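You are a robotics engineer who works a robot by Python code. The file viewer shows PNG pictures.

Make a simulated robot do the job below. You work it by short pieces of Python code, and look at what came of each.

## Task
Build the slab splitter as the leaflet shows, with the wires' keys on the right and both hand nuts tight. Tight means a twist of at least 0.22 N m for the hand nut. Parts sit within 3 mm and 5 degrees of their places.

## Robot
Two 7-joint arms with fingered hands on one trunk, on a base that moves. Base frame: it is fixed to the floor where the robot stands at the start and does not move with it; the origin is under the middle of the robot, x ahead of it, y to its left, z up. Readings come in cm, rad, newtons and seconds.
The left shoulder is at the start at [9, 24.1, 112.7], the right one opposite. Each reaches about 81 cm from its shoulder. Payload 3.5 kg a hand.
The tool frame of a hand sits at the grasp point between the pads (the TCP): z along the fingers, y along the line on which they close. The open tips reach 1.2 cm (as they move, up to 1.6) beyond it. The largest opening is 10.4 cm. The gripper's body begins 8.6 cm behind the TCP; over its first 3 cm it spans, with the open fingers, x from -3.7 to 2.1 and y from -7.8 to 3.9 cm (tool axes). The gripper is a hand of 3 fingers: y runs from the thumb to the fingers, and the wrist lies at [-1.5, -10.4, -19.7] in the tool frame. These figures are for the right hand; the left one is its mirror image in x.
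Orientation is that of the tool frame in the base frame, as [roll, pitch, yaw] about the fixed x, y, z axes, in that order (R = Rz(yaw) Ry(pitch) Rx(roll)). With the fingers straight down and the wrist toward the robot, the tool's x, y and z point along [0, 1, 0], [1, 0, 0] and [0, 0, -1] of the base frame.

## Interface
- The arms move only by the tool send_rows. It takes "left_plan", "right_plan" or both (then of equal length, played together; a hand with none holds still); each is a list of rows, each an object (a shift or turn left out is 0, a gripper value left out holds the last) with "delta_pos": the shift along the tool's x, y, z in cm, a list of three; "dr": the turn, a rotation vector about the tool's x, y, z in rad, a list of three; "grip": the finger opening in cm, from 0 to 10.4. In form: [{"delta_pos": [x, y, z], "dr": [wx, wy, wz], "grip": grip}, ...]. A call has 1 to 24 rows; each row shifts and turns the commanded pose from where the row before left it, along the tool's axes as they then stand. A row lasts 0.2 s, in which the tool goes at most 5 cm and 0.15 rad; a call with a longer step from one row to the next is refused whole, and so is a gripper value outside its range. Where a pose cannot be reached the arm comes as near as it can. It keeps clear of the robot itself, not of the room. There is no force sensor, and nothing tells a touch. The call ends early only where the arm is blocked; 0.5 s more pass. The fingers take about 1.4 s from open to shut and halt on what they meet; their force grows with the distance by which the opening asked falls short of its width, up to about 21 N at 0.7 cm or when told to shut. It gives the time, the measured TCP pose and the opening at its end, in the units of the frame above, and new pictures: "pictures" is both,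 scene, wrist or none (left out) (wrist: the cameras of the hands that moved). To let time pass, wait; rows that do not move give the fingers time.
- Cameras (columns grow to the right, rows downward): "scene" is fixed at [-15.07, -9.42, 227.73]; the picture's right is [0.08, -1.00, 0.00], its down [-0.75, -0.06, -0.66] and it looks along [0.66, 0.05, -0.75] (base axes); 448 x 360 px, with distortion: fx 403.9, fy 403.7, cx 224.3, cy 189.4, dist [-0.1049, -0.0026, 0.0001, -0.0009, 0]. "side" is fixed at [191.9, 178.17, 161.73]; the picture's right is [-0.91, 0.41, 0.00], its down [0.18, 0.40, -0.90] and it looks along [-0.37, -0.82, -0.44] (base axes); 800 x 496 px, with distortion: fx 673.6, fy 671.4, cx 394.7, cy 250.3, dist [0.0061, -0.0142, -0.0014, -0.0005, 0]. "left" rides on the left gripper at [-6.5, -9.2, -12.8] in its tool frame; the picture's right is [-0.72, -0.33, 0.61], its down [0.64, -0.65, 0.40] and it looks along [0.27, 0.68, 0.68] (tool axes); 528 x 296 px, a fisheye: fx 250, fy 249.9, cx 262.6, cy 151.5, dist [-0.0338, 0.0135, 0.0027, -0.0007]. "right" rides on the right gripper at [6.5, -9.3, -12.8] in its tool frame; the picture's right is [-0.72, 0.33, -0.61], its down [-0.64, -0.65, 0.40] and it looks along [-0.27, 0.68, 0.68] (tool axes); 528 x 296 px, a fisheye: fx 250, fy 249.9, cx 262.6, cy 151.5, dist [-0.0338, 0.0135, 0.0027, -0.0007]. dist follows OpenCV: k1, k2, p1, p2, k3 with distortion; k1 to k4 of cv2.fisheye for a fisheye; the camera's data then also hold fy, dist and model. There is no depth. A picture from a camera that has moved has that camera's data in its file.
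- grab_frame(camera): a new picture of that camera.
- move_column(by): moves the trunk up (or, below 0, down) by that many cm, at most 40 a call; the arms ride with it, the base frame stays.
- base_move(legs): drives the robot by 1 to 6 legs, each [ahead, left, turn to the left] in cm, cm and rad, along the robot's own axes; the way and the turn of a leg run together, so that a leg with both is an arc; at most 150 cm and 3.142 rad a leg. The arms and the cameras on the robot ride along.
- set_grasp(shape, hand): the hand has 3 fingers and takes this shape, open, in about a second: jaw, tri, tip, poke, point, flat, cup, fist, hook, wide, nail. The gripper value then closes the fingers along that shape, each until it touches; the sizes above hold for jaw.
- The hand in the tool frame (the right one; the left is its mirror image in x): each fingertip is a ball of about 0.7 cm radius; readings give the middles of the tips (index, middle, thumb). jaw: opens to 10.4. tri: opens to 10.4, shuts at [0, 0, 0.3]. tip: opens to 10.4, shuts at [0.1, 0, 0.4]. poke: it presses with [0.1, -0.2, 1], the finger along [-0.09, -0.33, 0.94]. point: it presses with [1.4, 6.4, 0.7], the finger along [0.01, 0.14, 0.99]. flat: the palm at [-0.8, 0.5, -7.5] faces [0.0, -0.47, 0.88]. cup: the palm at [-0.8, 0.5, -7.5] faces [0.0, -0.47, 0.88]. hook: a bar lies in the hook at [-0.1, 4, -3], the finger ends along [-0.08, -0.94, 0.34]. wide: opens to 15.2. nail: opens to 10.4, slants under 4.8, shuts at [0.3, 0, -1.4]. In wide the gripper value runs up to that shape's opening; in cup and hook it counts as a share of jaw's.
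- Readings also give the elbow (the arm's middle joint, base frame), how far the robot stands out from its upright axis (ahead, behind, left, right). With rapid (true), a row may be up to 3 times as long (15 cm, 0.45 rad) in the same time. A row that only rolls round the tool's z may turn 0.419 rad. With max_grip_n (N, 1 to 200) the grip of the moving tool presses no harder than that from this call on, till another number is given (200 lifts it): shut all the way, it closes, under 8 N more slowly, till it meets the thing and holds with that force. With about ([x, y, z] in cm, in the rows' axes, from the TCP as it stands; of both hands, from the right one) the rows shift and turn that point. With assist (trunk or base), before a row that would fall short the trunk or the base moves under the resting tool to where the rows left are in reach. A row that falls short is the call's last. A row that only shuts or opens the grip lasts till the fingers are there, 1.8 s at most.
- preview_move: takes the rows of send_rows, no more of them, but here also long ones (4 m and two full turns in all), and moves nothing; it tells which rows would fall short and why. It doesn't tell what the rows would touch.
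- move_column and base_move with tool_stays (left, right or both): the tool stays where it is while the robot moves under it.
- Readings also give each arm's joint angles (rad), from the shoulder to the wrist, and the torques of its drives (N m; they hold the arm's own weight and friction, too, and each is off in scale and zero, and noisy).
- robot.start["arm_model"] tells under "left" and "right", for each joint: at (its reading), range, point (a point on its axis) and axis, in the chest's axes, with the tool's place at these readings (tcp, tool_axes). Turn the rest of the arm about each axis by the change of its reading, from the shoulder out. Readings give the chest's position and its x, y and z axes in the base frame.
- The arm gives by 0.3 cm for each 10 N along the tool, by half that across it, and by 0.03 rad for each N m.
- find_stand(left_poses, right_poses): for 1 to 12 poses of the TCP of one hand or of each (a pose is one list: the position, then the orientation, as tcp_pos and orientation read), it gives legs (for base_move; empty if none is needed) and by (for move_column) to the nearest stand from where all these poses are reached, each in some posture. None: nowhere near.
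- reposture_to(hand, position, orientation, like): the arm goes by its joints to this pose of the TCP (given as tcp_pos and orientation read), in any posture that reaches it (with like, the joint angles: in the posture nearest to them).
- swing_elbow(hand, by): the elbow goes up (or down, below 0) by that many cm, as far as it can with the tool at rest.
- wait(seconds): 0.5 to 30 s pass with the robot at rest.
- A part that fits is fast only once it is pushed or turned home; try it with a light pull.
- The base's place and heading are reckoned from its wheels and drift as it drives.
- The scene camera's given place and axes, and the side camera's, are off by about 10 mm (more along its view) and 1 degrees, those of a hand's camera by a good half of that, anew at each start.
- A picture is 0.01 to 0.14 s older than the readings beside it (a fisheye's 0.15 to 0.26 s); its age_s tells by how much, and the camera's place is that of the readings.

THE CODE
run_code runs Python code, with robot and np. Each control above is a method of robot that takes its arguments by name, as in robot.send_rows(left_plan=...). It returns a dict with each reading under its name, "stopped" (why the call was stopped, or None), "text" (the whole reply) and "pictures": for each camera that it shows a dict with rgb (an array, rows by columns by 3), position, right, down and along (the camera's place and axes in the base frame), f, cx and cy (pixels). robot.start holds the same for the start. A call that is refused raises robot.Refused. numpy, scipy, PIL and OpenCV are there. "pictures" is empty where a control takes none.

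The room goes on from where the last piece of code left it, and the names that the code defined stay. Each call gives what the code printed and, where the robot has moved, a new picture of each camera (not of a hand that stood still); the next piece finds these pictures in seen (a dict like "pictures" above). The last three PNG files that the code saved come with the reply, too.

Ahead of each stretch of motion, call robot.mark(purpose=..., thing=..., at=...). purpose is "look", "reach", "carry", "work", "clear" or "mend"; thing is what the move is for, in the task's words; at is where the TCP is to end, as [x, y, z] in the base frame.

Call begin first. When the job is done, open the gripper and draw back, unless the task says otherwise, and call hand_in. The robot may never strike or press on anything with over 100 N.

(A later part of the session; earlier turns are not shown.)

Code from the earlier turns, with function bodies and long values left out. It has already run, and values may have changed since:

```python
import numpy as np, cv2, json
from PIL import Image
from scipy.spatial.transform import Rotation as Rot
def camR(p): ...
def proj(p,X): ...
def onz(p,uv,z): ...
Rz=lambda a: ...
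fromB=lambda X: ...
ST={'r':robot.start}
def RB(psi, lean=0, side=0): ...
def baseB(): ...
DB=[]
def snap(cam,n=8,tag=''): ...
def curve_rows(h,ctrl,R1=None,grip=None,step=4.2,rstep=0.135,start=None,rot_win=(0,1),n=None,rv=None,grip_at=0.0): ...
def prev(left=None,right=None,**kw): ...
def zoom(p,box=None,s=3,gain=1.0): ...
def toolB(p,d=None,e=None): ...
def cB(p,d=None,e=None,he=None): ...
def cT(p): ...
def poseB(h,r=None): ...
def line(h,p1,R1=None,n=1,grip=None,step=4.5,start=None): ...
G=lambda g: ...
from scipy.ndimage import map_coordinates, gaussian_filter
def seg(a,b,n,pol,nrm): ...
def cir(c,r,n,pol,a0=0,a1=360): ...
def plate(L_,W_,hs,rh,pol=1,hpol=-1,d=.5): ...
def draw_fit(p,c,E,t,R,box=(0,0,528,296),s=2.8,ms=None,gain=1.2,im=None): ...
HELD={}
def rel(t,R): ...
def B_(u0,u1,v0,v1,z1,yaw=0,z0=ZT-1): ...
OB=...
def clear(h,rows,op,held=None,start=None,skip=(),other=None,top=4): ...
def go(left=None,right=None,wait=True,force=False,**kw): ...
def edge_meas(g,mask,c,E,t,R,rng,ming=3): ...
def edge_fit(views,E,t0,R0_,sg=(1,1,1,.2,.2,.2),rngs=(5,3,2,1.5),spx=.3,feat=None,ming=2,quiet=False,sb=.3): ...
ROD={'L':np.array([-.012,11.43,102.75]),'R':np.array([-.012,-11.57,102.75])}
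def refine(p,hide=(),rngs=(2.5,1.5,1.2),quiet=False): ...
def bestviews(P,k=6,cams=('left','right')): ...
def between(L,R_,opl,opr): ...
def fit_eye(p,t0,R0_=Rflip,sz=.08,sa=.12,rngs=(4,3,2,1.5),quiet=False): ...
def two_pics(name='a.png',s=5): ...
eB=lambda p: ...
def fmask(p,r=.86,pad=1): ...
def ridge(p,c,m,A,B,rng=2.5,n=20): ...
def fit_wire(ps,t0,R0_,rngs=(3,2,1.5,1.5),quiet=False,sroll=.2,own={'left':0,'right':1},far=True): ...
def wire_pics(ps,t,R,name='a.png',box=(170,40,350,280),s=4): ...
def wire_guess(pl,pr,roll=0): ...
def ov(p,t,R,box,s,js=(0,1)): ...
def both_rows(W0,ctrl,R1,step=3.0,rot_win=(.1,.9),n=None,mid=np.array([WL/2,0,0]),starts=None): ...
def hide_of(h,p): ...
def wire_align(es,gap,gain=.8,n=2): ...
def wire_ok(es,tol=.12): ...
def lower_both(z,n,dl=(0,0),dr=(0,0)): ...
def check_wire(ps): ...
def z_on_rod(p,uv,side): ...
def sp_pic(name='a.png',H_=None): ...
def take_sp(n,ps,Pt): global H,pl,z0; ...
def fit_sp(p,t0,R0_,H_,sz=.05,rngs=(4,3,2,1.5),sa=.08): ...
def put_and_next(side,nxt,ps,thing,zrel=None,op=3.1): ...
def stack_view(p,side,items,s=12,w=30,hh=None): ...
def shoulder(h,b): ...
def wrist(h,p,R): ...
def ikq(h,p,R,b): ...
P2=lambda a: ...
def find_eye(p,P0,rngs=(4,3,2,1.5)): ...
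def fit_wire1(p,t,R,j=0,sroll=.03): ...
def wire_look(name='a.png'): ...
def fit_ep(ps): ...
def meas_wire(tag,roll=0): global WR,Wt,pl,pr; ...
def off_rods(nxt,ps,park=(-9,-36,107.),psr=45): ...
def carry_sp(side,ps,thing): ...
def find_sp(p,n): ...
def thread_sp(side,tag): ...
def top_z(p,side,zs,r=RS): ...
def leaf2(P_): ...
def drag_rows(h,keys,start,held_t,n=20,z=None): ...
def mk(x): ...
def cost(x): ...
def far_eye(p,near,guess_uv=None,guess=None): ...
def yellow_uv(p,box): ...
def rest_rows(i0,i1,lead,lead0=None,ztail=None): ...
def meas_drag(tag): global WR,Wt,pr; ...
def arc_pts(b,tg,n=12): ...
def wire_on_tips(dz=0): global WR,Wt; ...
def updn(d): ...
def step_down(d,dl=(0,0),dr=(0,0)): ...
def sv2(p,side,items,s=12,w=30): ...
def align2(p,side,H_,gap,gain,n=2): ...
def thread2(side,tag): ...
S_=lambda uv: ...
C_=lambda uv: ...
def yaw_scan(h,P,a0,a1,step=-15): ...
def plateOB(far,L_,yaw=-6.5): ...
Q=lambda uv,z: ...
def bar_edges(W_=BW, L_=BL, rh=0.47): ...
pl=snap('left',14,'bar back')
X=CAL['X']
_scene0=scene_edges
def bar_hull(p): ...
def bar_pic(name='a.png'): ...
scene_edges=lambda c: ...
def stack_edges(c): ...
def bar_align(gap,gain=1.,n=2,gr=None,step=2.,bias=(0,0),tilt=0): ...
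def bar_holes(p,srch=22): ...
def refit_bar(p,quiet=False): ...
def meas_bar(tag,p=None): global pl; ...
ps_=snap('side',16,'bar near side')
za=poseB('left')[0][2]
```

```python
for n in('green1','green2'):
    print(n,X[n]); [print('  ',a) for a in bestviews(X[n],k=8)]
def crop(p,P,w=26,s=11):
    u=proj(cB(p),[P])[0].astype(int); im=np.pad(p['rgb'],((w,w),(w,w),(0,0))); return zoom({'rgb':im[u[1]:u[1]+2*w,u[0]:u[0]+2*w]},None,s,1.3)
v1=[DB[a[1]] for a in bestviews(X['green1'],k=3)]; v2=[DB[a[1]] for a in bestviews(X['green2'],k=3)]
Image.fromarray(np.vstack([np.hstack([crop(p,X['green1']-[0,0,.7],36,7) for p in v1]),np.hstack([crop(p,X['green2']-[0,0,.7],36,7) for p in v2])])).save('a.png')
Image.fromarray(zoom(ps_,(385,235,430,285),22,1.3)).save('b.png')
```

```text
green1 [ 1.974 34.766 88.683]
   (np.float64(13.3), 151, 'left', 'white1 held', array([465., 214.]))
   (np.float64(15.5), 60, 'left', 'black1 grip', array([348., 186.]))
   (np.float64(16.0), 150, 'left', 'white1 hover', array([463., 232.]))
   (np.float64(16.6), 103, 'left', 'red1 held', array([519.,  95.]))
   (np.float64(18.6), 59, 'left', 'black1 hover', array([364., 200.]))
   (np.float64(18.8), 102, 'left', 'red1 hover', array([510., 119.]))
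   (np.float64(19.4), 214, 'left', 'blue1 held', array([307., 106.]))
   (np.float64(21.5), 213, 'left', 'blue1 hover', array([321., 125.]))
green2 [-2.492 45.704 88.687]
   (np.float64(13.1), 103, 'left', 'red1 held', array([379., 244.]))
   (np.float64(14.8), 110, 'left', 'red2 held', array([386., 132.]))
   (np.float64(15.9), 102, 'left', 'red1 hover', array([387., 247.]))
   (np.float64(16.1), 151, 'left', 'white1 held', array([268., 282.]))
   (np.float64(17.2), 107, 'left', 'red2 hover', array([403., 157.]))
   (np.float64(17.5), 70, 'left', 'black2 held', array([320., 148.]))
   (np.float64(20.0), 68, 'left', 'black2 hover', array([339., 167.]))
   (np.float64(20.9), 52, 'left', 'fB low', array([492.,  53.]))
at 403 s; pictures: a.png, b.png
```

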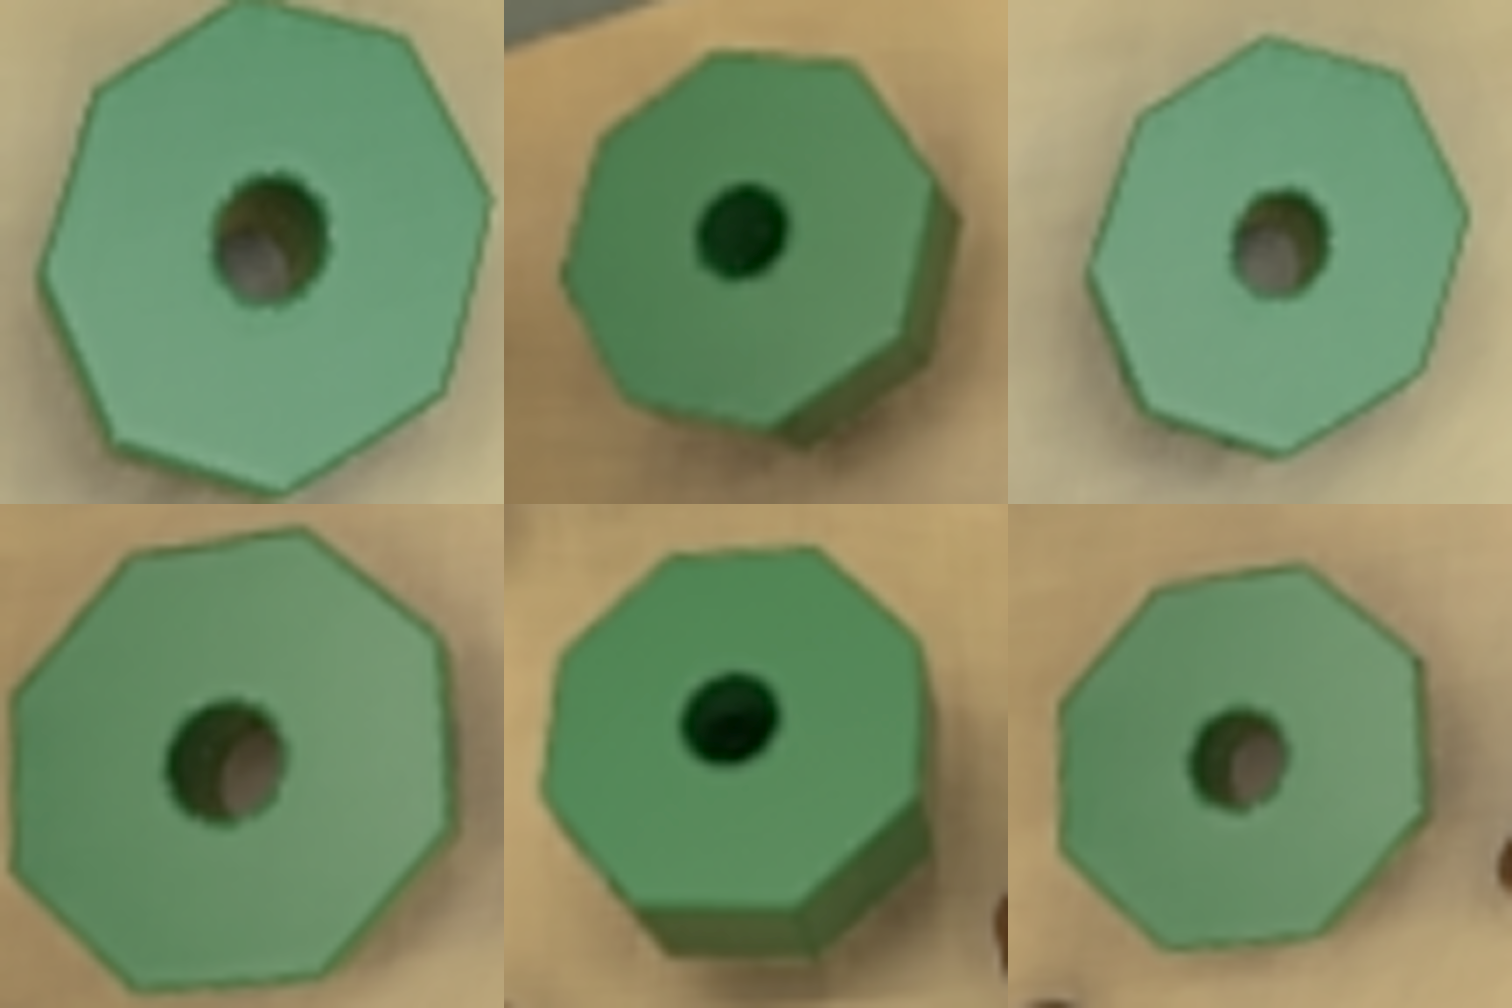

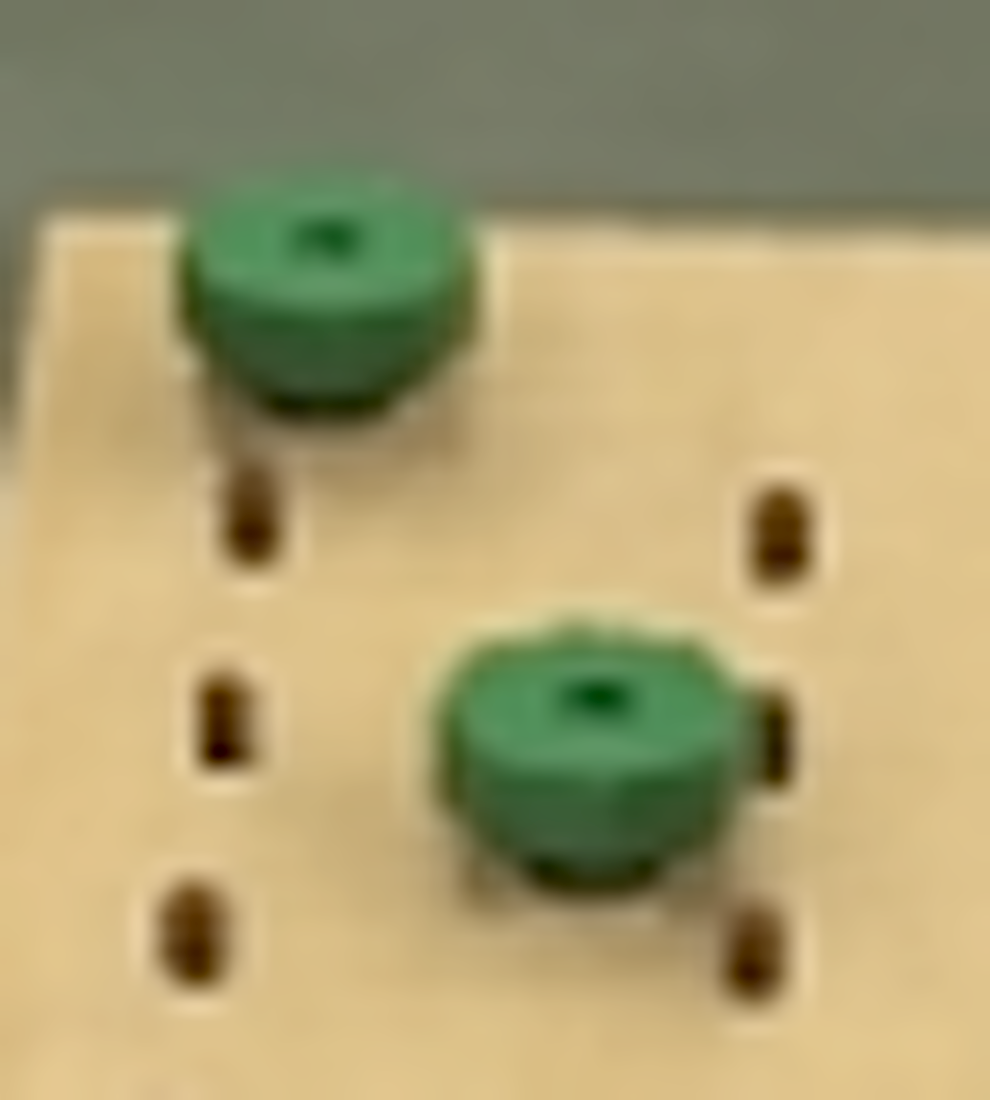

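```python
def nut_edges(c=None,t=None,R=None,a=1.62,Td=1.1,rh=.45):
    E=cir([0,0,0],rh,16,-1); hl=a*np.tan(np.pi/8)
    for k in range(8):
        n=np.array([np.cos(k*np.pi/4),np.sin(k*np.pi/4),0]); tg=np.cross([0,0,1.],n)
        E+=seg(a*n-(hl-.15)*tg,a*n+(hl-.15)*tg,5,0,n)
        if c is not None and Td:
            d=R.T@(c['position']-t)-a*n
            if d@n/np.linalg.norm(d)>.25: E+=seg(a*n-(hl-.15)*tg-[0,0,Td],a*n+(hl-.15)*tg-[0,0,Td],5,0,n)
    return E
def nut_yaw0(p,c,t,R0_=np.eye(3),a=1.62):
    best=None
    for y in range(0,45,9):
        tt,R=edge_fit([(p,c,fmask(p))],nut_edges(a=a),t,R0_@Rz(np.radians(y)),sg=(.15,.15,.05,.003,.003,.1),rngs=(3,2,1.2),quiet=True); n=(np.abs(edge_fit.r)<.4).sum()
        if best is None or n>best[0]: best=(n,tt,R)
    return best
NUT={}
for n,ids in(('green1',(60,151,214)),('green2',(110,103,70))):
    for i in ids:
        p=DB[i]; c=cB(p); k,t,R=nut_yaw0(p,c,X[n]); y=Rot.from_matrix(R).as_euler('xyz',degrees=True)[2]%45
        # measure apothem and disc thickness
        E=nut_edges(); ms=edge_meas([gaussian_filter(p['rgb'][...,j].astype(float),.5) for j in range(3)],fmask(p),c,E,t,R,2,2)
        aa=[(R.T@(onz(c,m_[1][None],t[2])[0]-t))@E[m_[0]][1] for m_ in ms]; 
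        print(n,i,k,t,round(y,1),'apothem',np.median([a for a,m_ in zip(aa,ms) if m_[0]>=16]).round(3),'hole',np.median([a for a,m_ in zip(aa,ms) if m_[0]<16]).round(3)); NUT.setdefault(n,(t,R))
p=DB[110]; c=cB(p); im=draw_fit(p,c,nut_edges(c,*NUT['green2']),*NUT['green2'],box=(346,97,426,177),s=10)
p=DB[60]; c=cB(p); im2=draw_fit(p,c,nut_edges(c,*NUT['green1']),*NUT['green1'],box=(312,146,392,226),s=10); Image.fromarray(np.hstack([im,im2])).save('a.png')
for dv in (-11.57,11.43):
    t,s=yaw_scan('left',[0,dv,103.6],120,-195); print(dv,s,'\n   ',t[:420])
    t,s=yaw_scan('left',[0,dv,103.6],90,-195); print(dv,s,'\n   ',t[:420])
```

```text
green1 60 43 [ 1.944 34.682 88.92 ] 26.9 apothem 1.635 hole 0.428
green1 151 35 [ 1.957 34.764 88.794] 14.5 apothem 1.652 hole 0.467
green1 214 46 [ 1.898 34.917 88.811] 26.9 apothem 1.644 hole 0.405
green2 110 49 [-2.527 45.802 88.914] 35.4 apothem 1.635 hole 0.425
green2 103 33 [-2.516 45.783 88.799] 4.1 apothem 1.646 hole 0.46
green2 70 52 [-2.617 45.717 88.874] 36.8 apothem 1.638 hole 0.409
-11.57 [0, 60, 120, 105, 90, 75, 60, 45, 30, 15, 0, -15, -30, -45, -60, -75, -90, -105, -120, -135, -150, -165, -180, -195] 
    left hand would fall short: row 3 (row 3: joint 2, 7 at its end (1 is at the shoulder); short by 0.0 cm and 0.14 rad; the last pose is in reach with the trunk moved by -5.0 cm; with assist the robot looks for a place from which the rows are in reach)
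left fingertips at the last pose, as now bent (base frame): [[97.5, 5.1, 102.8], [96.2, 4.0, 102.9], [99.7, 2.0, 102.8]]
-11.57 [0, 45, 90, 75, 60, 45, 30, 15, 0, -15, -30, -45, -60, -75, -90, -105, -120, -135, -150, -165, -180, -195] 
    every row is in reach
left fingertips at the last pose, as now bent (base frame): [[97.5, 5.1, 102.8], [96.2, 4.0, 102.9], [99.7, 2.0, 102.8]]
11.43 [0, 60, 120, 105, 90, 75, 60, 45, 30, 15, 0, -15, -30, -45, -60, -75, -90, -105, -120, -135, -150, -165, -180, -195] 
    every row is in reach
left fingertips at the last pose, as now bent (base frame): [[109.3, 24.8, 102.8], [108.0, 23.7, 102.9], [111.6, 21.7, 102.9]]
11.43 [0, 45, 90, 75, 60, 45, 30, 15, 0, -15, -30, -45, -60, -75, -90, -105, -120, -135, -150, -165, -180, -195] 
    every row is in reach
left fingertips at the last pose, as now bent (base frame): [[109.3, 24.8, 102.8], [108.0, 23.7, 102.9], [111.6, 21.7, 102.9]]
at 403 s; pictures: scene, side, a.png
```

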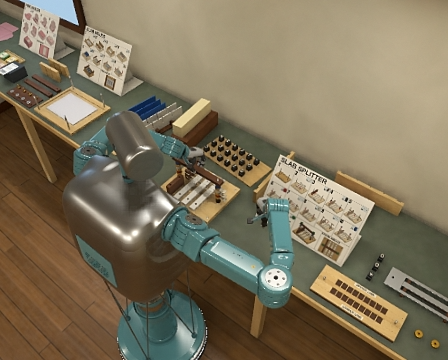

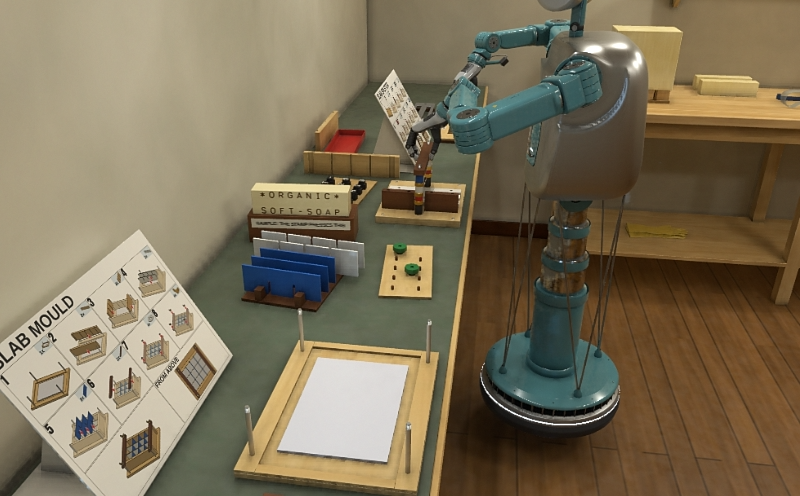

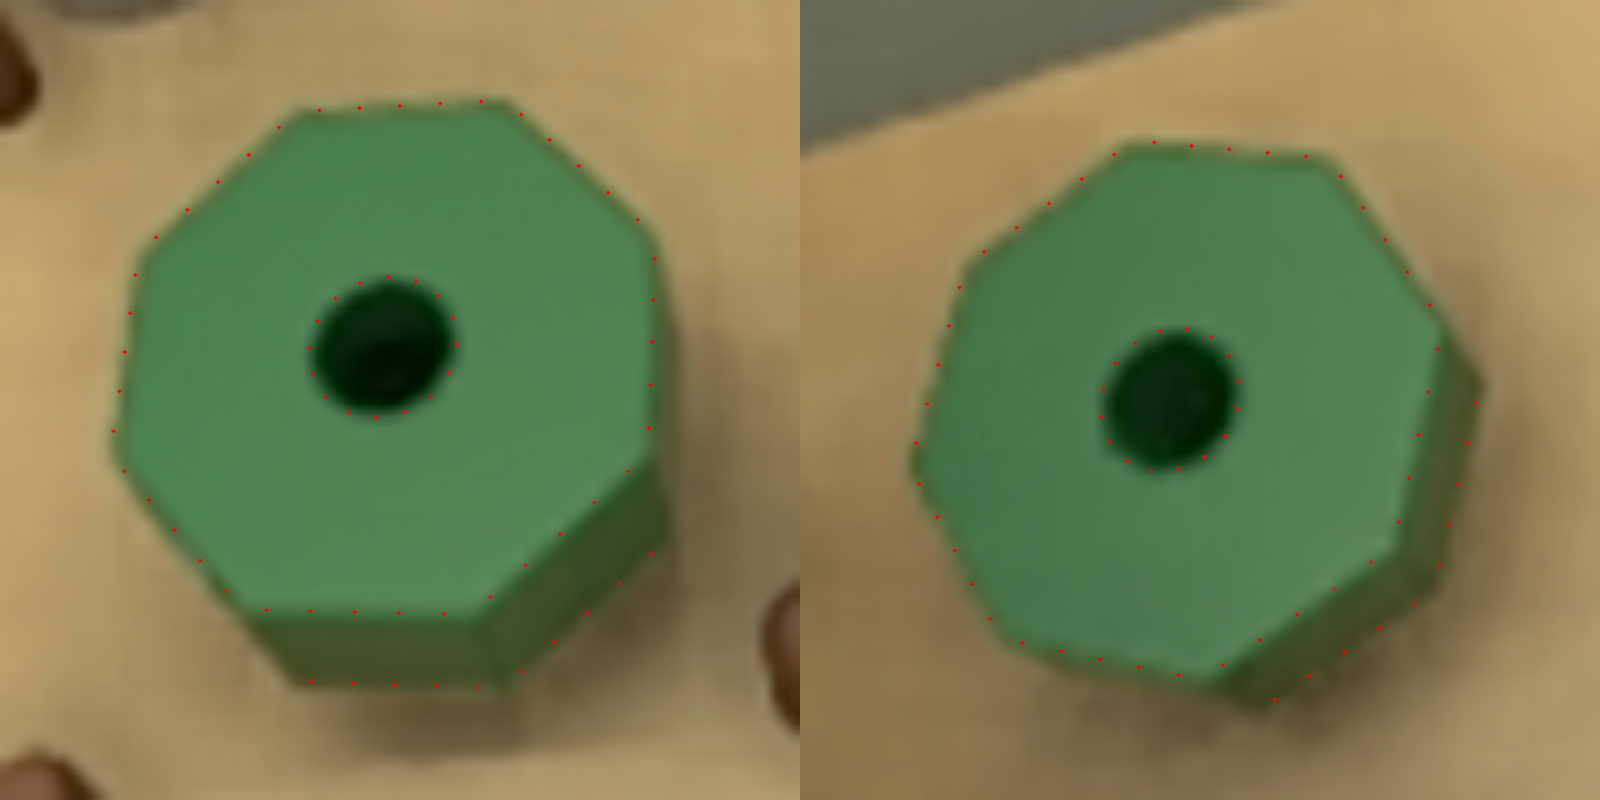

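```python
p,R=poseB('left')
robot.mark(purpose='clear',thing='top bar',at=list(fromB(p+[0,0,4])))
go(G(4.8))
es=meas_bar('bar free'); bar_pic()
P_,R_=toolB(pl); t,R=HELD['left']; BARW=(P_+R_@t,R_@R); print(BARW[0])
NA,NT,NH=1.665,1.2,2.0
OB['bar']=B_(-1.5,1.5,-13.6,13.45,101.95,0,100.5)
def nut_grasp(n,ps): R=RB(ps); return X[n]-R@[.22,-.08,0]+[0,0,.38-.6],R
for n,pss in(('green1',(27,72,117)),('green2',(36,81))):
    for a in pss:
        g,Rg=nut_grasp(n,a); print(n,a,clear('left',line('left',g,start=(g+[0,0,3],Rg),n=2),4.8,start=(g+[0,0,3],Rg),skip=(n,'table'),top=3),ikq('left',g,Rg,baseB()))
```

```text
left [  0.099  -0.164 101.344] [-0.31  1.44 -1.77] open 4.75 elb [-14.  30. 118.] t 405.2
n 96 in hand [ 0.067 -0.074 -0.552] [ 1.72  1.78 -0.58]
 refine 242 n 75 med 0.15 [ 0.008  0.032  0.019  0.     0.001 -0.001] sd [0.019 0.019 0.029]
hole bottom - tip L [ 0.01  -0.004 -2.264] R [ 0.073 -0.004 -2.267] rpy [ 0.387 -0.007 90.157]
[  0.039  -0.075 101.884]
green1 27 [('tray', (0.65, 1, 0)), ('tp6', (1.98, 1, 1)), ('tp7', (5.1, 1, 2))] (0.0, 0.7, 37.2)
green1 72 [('tp6', (-0.08, 1, 1)), ('tray', (0.65, 1, 0)), ('tp4', (4.08, 1, 4))] (0.0, 0.45, 39.4)
green1 117 [('soap2', (-0.05, 1, 20)), ('tp6', (0.32, 1, 0)), ('tray', (0.65, 1, 0))] (0.0, 0.26, 46.2)
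green2 36 [('tp5', (-0.29, 1, 2)), ('tray', (0.66, 1, 0)), ('tp2', (0.89, 1, 1))] (0.0, 0.8, 39.8)
green2 81 [('tp5', (0.58, 1, 2)), ('tray', (0.66, 1, 0)), ('tp3', (0.78, 1, 1))] (0.0, 0.59, 41.1)
at 405 s; pictures: scene, left, side, a.png
```

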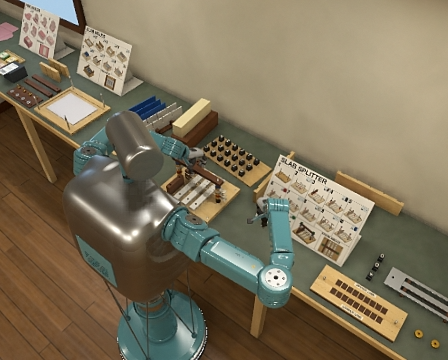

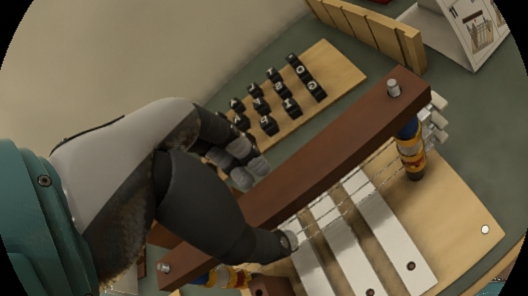

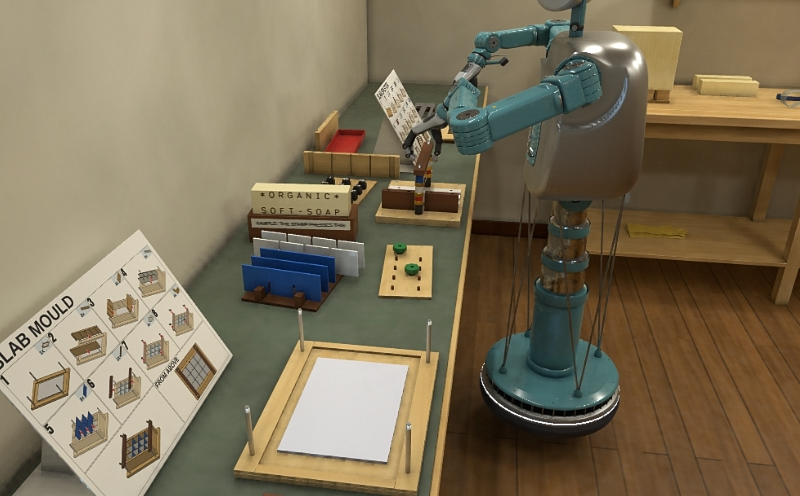

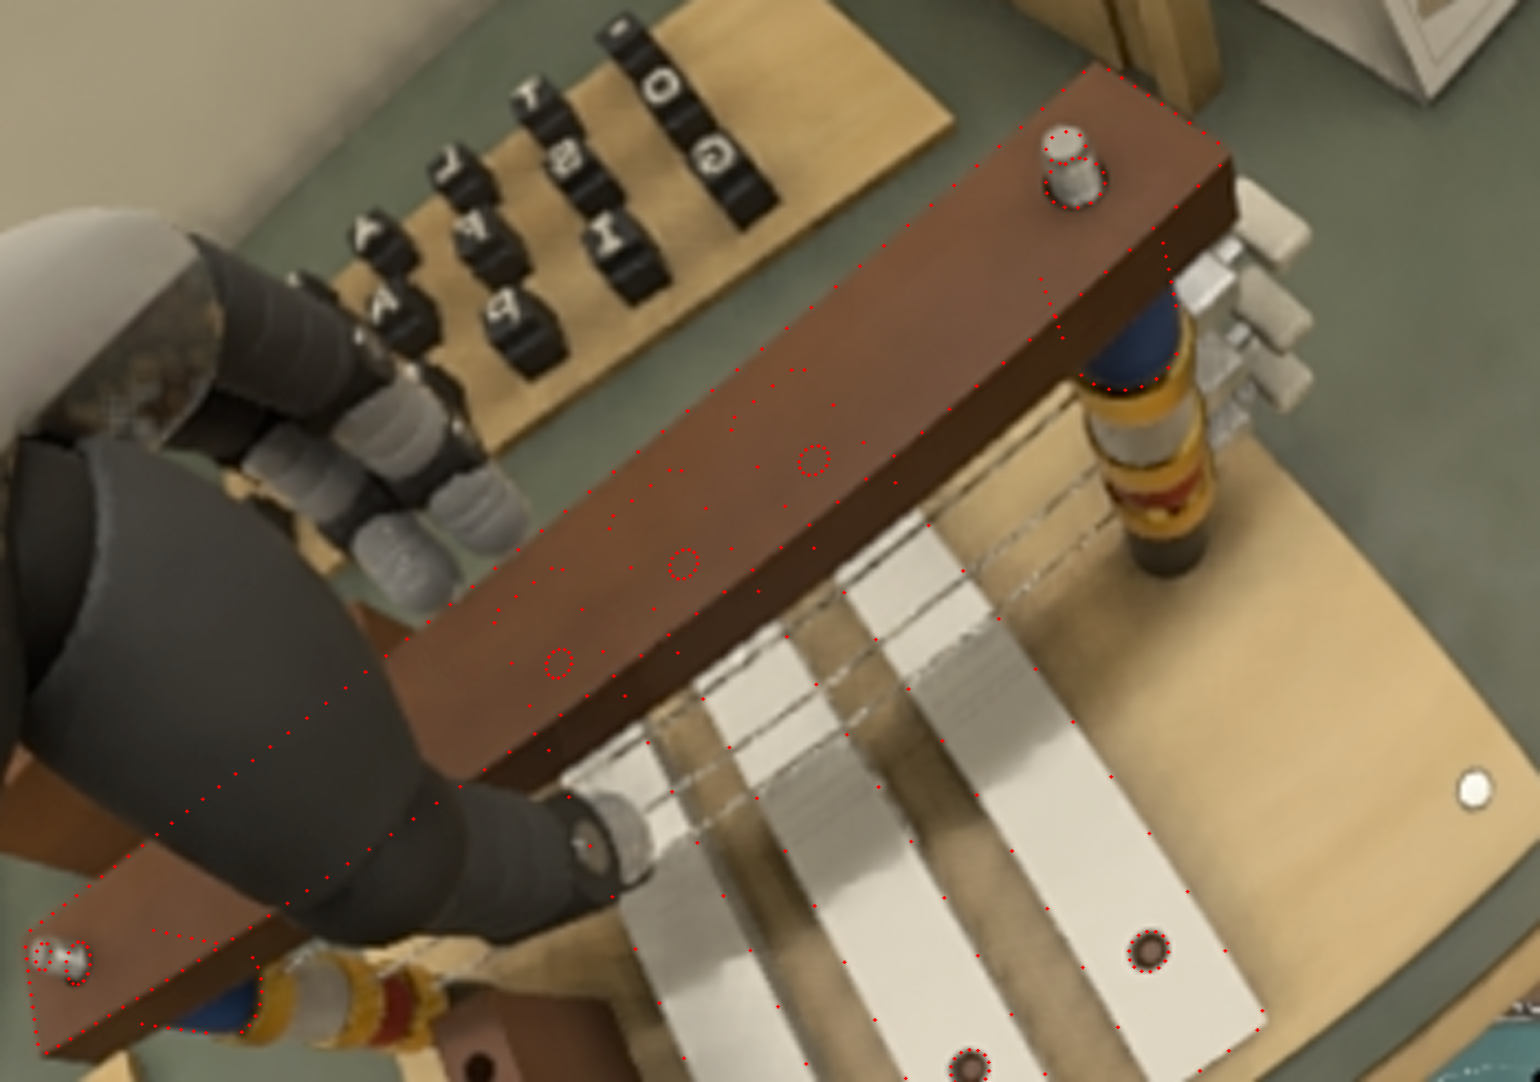

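```python
PBF=pl
p,R=poseB('left'); top=p+[0,0,3.2]; g,Rg=nut_grasp('green1',27)
r1=line('left',top,n=1)
r2=curve_rows('left',[top+[0,2,5],[1,24,110],g+[0,0,17],g+[0,0,3.2]],Rg,start=(top,R),rot_win=(.05,.9)); c_=clear('left',r2,4.8,start=(top,R)); print(len(r2),c_); assert c_[0][1][0]>.9
assert 'every row' in prev(r1+r2)
go(r1,wait=False); robot.mark(purpose='reach',thing='hand nut',at=list(fromB(g))); go(r2)
def find_nut(p,n,t0=None,R0_=None):
    c=cB(p); t=X[n].copy() if t0 is None else t0; R=NUT[n][1] if R0_ is None else R0_
    for k in range(2): t,R=edge_fit([(p,c,fmask(p))],nut_edges(c,t,R,NA,NT,.44),np.r_[t[:2],X[n][2]],R,sg=(.4,.4,.05,.003,.003,.05),rngs=(4,2.5,1.5) if k==0 else (1.5,1.2),quiet=k==0)
    P_,R_=toolB(p); print(n,'off',t-X[n],'yaw',Rot.from_matrix(R).as_euler('xyz',degrees=True),'in tool',R_.T@(t-P_)); Image.fromarray(draw_fit(p,c,nut_edges(c,t,R,NA,NT,.44),t,R,box=(215,145,355,265),s=7)).save('a.png'); return t,R
pl=snap('left',14,'nut1 hover'); tn,Rn=find_nut(pl,'green1')
```

```text
11 [('green1', (2.12, 10, 2)), ('bar', (2.52, 0, 2)), ('tp6', (3.65, 10, 1)), ('tray', (3.85, 10, 0))]
left [  0.12   -0.009 104.447] [-0.31  1.44 -1.79] open 4.76 elb [-14.  29. 120.] t 405.9
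left [ 2.178 34.496 91.63 ] [26.69 -0.41 -0.16] open 4.76 elb [-31.  44. 122.] t 409.0
fit n [58] med px 0.13 bias 0.13 sd [0.012 0.02  0.034] [0.16 0.16 0.7 ]
green1 off [ 0.04  -0.055 -0.04 ] yaw [-0.033 -0.167 27.251] in tool [ 0.308 -0.082  2.941]
at 409 s; pictures: scene, left, side, a.png
```

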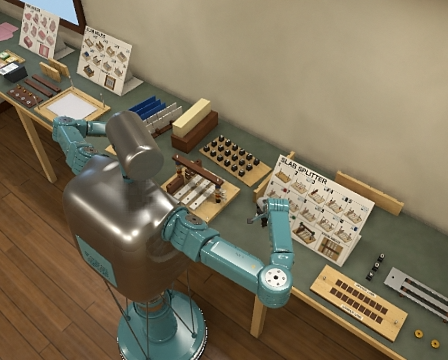

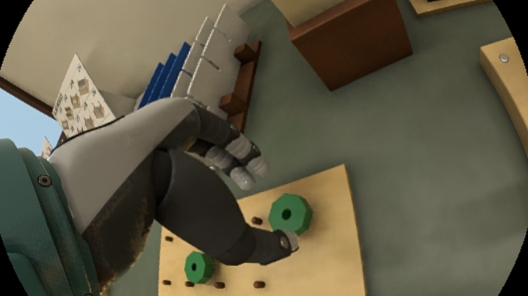

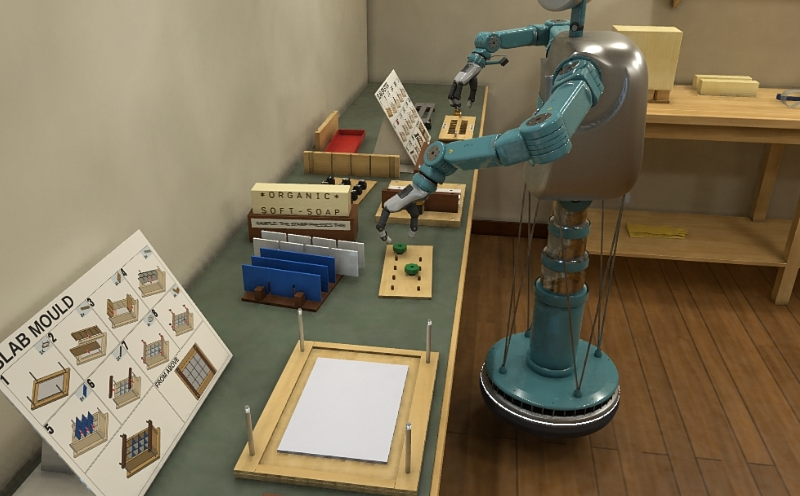

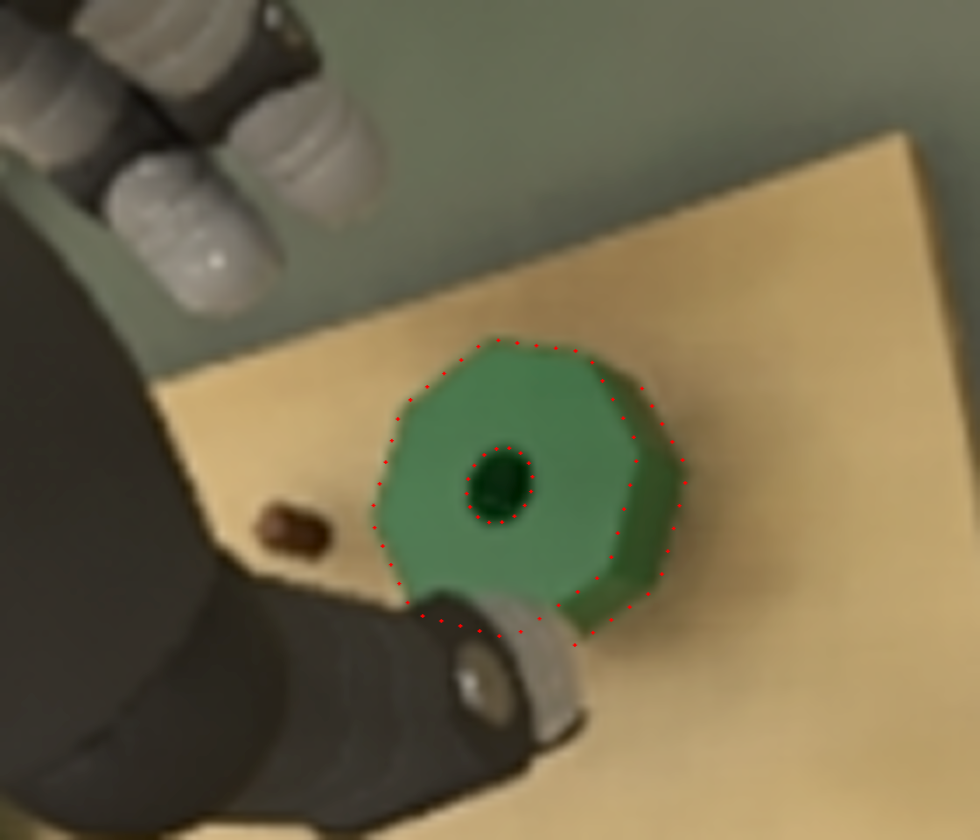

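```python
def fit_nut(p,sa=.03,sz=.08,syaw=.08,quiet=False,rngs=(3.5,2,1.5)):
    c=cT(p); t,R=HELD['left']; t0,R0_=t,R; m=fmask(p)
    for k in range(2): t,R=edge_fit([(p,c,m)],nut_edges(c,t,R,NA,NT,.44),np.r_[t[:2],t0[2]],R,sg=(.25,.25,sz,sa,sa,syaw),rngs=rngs if k==0 else (1.5,1.2),quiet=k==0 or quiet)
    HELD['left']=(t,R); print('nut in hand',*rel(t,R),'bottom',t+R@[0,0,-NH]); return t,R
def nut_pic(name='a.png',box=(215,145,355,265),s=7):
    c=cT(pl); Image.fromarray(draw_fit(pl,c,nut_edges(c,*HELD['left'],NA,NT,.44),*HELD['left'],box=box,s=s)).save(name)
def take_nut(n,tn,Rn,ps):
    global pl
    P_,R_=toolB(pl); Rg=RB(ps); g=tn-Rg@[.22,-.08,0]+[0,0,.38-.6]
    go(line('left',g,Rg,step=1.3,start=(P_,R_))+G(0),max_grip_n=15); OB.pop(n,None)
    pl=snap('left',14,n+' held'); P_,R_=toolB(pl); HELD['left']=(R_.T@(tn-P_),R_.T@Rn); print(HELD['left'][0]); fit_nut(pl); nut_pic()
take_nut('green1',tn,Rn,27.2); print(ST['r']['left_fingertips'])
```

```text
left [ 2.263 34.573 88.517] [27.16  0.13 -0.02] open 2.8 elb [-30.  43. 120.] t 411.7
[ 0.179 -0.172 -0.176]
fit n [33] med px 0.09 bias 0.15 sd [0.023 0.036 0.051] [0.58 0.9  1.03]
nut in hand [ 0.231  0.156 -0.127] [-1.27  0.08 93.48] bottom [0.204 0.185 1.873]
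[[-0.6, 2.12, 0.4], [1.17, 1.92, 0.3], [-0.06, -2.12, 0.35]]
at 412 s; pictures: scene, left, side, a.png
```

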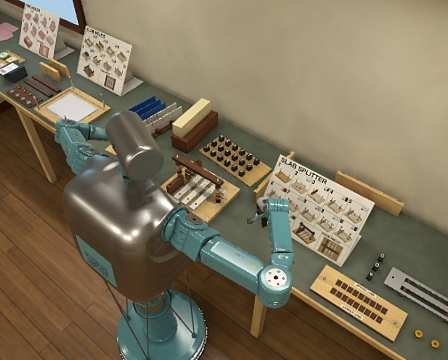

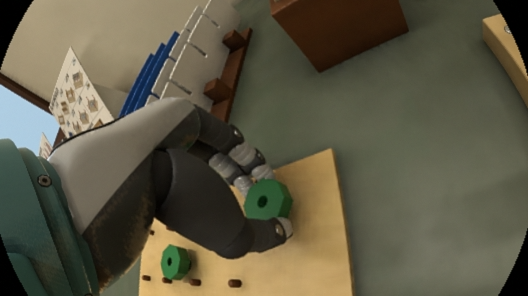

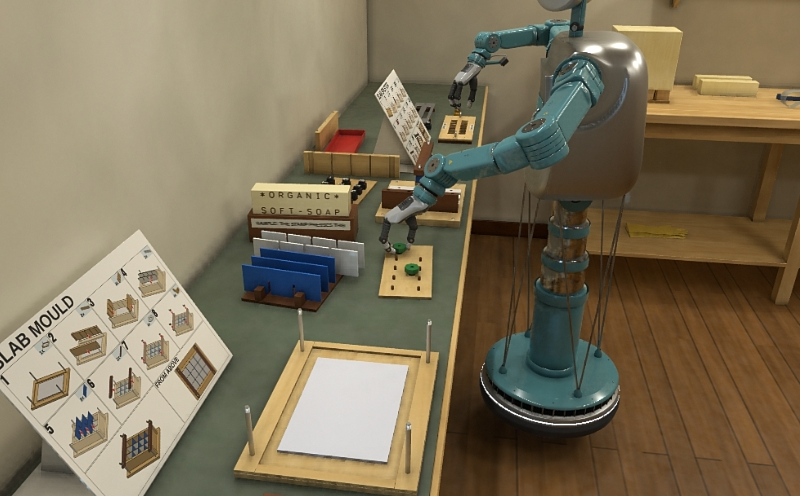

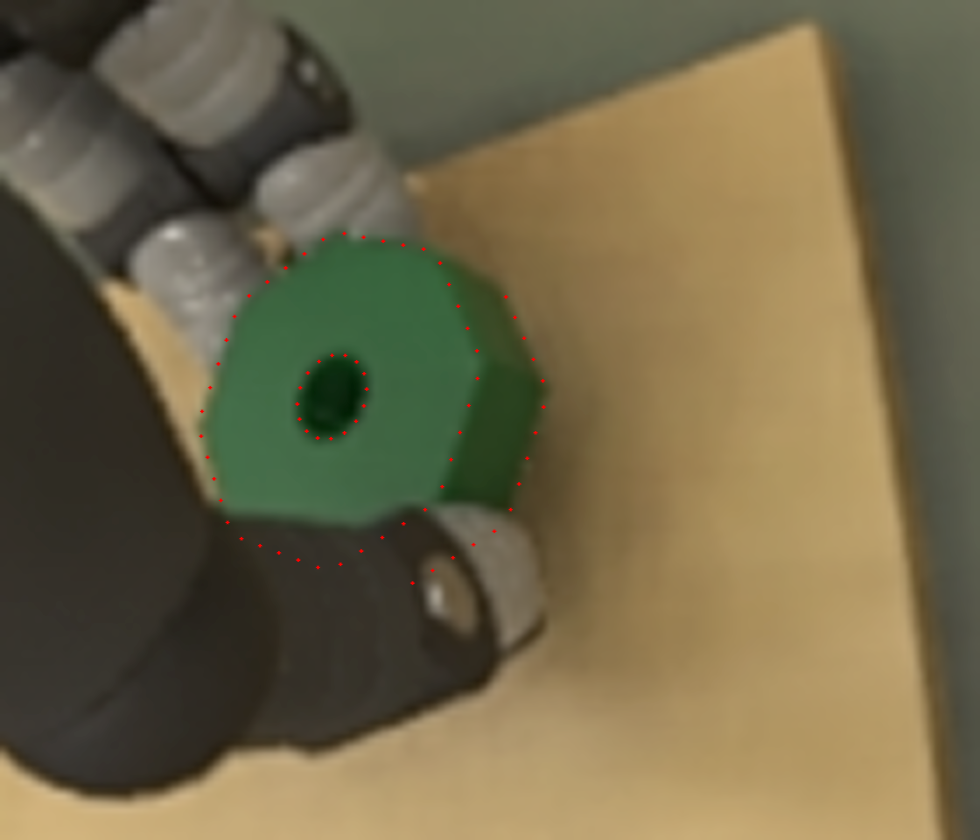

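```python
TIP={s:np.r_[ROD[s][:2],102.85] for s in 'LR'}
NUTP=np.array([[1.8*np.cos(a),1.8*np.sin(a),z,.05] for a in np.arange(8)*np.pi/4+np.pi/8 for z in(0,-1.2)]+[[0,0,-1.1,.9]])
def nut_over(side,ps,gap):
    t,R=HELD['left']; Rt=RB(ps); Q=Rot.align_vectors([[0,0,1.]],[Rt@R[:,2]])[0].as_matrix(); Rt=Q@Rt
    return TIP[side]+[0,0,gap]-Rt@(t+R@[0,0,-NH]),Rt
def carry_nut(side,ps,gap=1.5):
    pT,RT=nut_over(side,ps,gap); p,R=poseB('left'); p1=p+[0,0,3]
    if side=='R': ctrl=[p+[0,0,22],[p[0]-2,p[1]-6,114],[pT[0]-2,10,111],pT+[0,5,3.5],pT]
    else: ctrl=[p+[0,0,20],[p[0],(p[1]+pT[1])/2+3,112],pT+[0,5,3.5],pT]
    rows=curve_rows('left',ctrl,RT,rot_win=(.1,.92),start=(p1,R)); c_=clear('left',rows,2.8,held=(NUTP,HELD['left']),skip=('tray','table'),start=(p1,R),top=5); rows=line('left',p1,n=2)+rows; print(len(rows),c_,min(between(rows,[],2.8,3.3)))
    assert c_[0][1][0]>1.0
    robot.mark(purpose='carry',thing='hand nut',at=list(fromB(pT-[0,0,gap+.3]))); go(rows)
carry_nut('R',80)
pl=snap('left',16,'nut over R'); fit_nut(pl); Image.fromarray(zoom(pl,None,2.8,1.2)).save('a.png')
```

```text
17 [('rodR', (1.6, 14, 38)), ('bar', (2.4, 14, 38)), ('stackR', (3.95, 14, 38)), ('tp6', (4.42, 0, 25)), ('rodL', (6.13, 9, 38))] 14.1
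left [  0.125 -11.68  106.11 ] [80.28 -0.81  0.91] open 2.79 elb [-11.   5. 130.] t 416.1
fit n [30] med px 0.14 bias 0.30 sd [0.025 0.038 0.054] [0.68 0.83 1.21]
nut in hand [ 0.116  0.064 -0.228] [ 0.   -0.34 89.24] bottom [0.109 0.057 1.771]
at 416 s; pictures: scene, left, side, a.png
```

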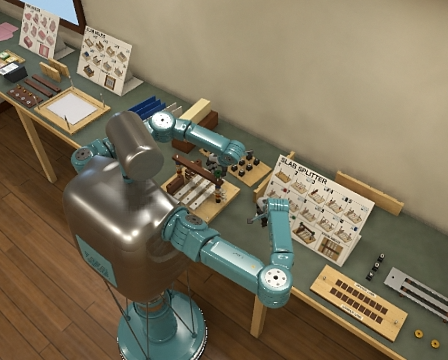

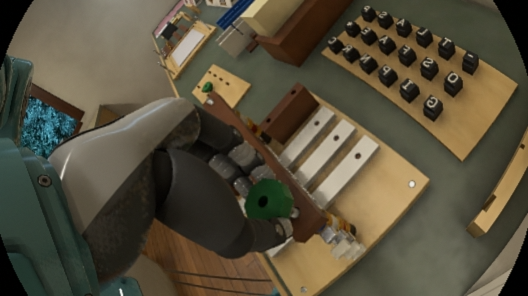

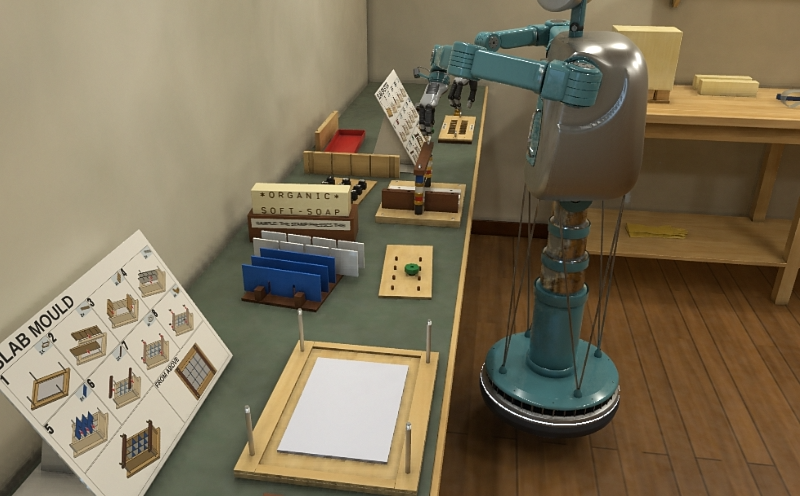

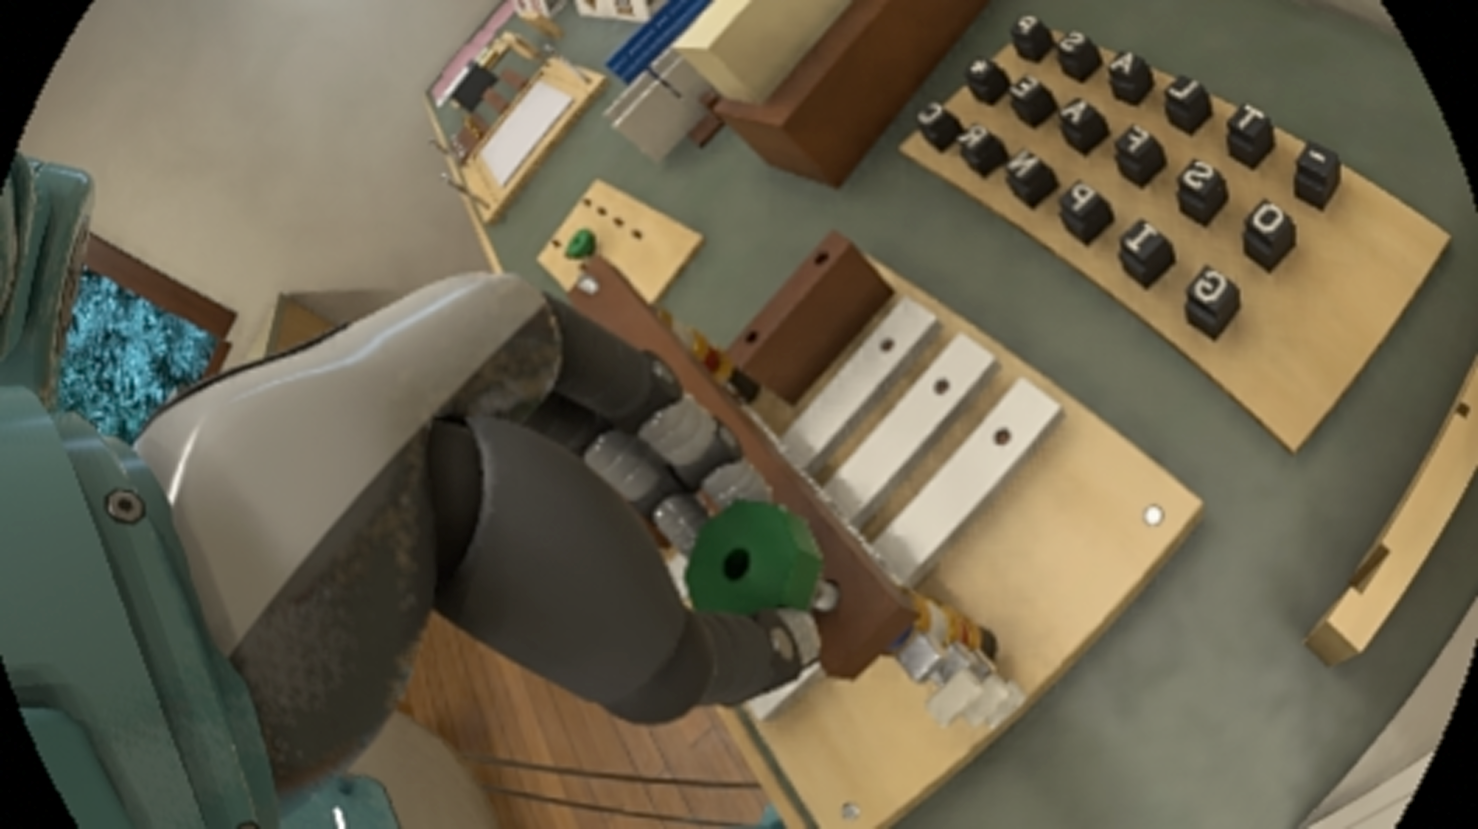

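```python
BT=1.45
def bar_scene(c):
    t,R=BARW; R=Rz(np.arctan2(R[1,0],R[0,0])); E=[(t+R@p,R@n,0) for p,n,pol in plate(27,3.0,(),.47,pol=0,d=.5)]
    d=R.T@(c['position']-t)
    for p,n,pol in plate(27,3.0,(),.47,pol=0,d=.7):
        v=d-p
        if v@n/np.linalg.norm(v)>.2: E.append((t+R@(p-[0,0,BT]),R@n,0))
    return E
def scene_edges(c):
    E=_scene0(c); P_=np.array([e[0] for e in E]); ok=np.ones(len(E),bool)
    for a in np.linspace(.1,.9,60): ok&=OB['bar'](P_+a*(c['position']-P_))>.25
    for a in np.linspace(.02,.6,40):
        for s in'LR': ok&=OB['stack'+s](P_+a*(c['position']-P_))>.3
    E=[e for e,o in zip(E,ok) if o]+bar_scene(c); Xc=(np.array([e[0] for e in E])-c['position'])@camR(c)
    return [e for e,x in zip(E,Xc) if x[2]>.3*np.linalg.norm(x)]
def meas_nut(tag,side,p=None,held=True):
    global pl
    pl=p or snap('left',16,tag); fit_nut(pl); t,R=HELD['left']; P_,R_=toolB(pl)
    o=refine(pl,[P_+(t+NUTP[:,:3]@R.T)@R_.T],rngs=(3.5,2,1.3)); P_,R_=toolB(pl)
    b=P_+R_@(t+R@[0,0,-NH]); Rw=R_@R; print('bottom - tip',b-TIP[side],'axis',Rw[:,2],'top z %.3f'%(P_+R_@t)[2],'yaw %.1f'%np.degrees(np.arctan2(Rw[1,0],Rw[0,0]))); return b-TIP[side]
def nut_view(side,name='a.png',box=(200,110,400,280),s=7):
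    c=cB(pl); E=scene_edges(c)+cir(TIP[side],.3,10,0)+cir(TIP[side]-[0,0,.97],.4,10,0); im=draw_fit(pl,c,E,np.zeros(3),np.eye(3),box=box,s=s,gain=1.4); ct=cT(pl)
    Image.fromarray(draw_fit(pl,ct,nut_edges(ct,*HELD['left'],NA,NT,.44),*HELD['left'],box=box,s=s,im=im)).save(name)
e=meas_nut('nut over R','R',pl); nut_view('R')
```

```text
fit n [30] med px 0.10 bias 0.31 sd [0.024 0.038 0.053] [0.64 0.81 1.16]
nut in hand [ 0.086  0.019 -0.293] [ 0.   -0.86 89.26] bottom [ 0.067 -0.001  1.706]
 refine 245 n 161 med 0.24 [-0.286 -0.122  0.116 -0.001 -0.008 -0.003] sd [0.016 0.021 0.036]
bottom - tip [-0.188 -0.267  1.662] axis [0.002 0.024 1.   ] top z 106.511 yaw 80.8
at 416 s; pictures: a.png
```

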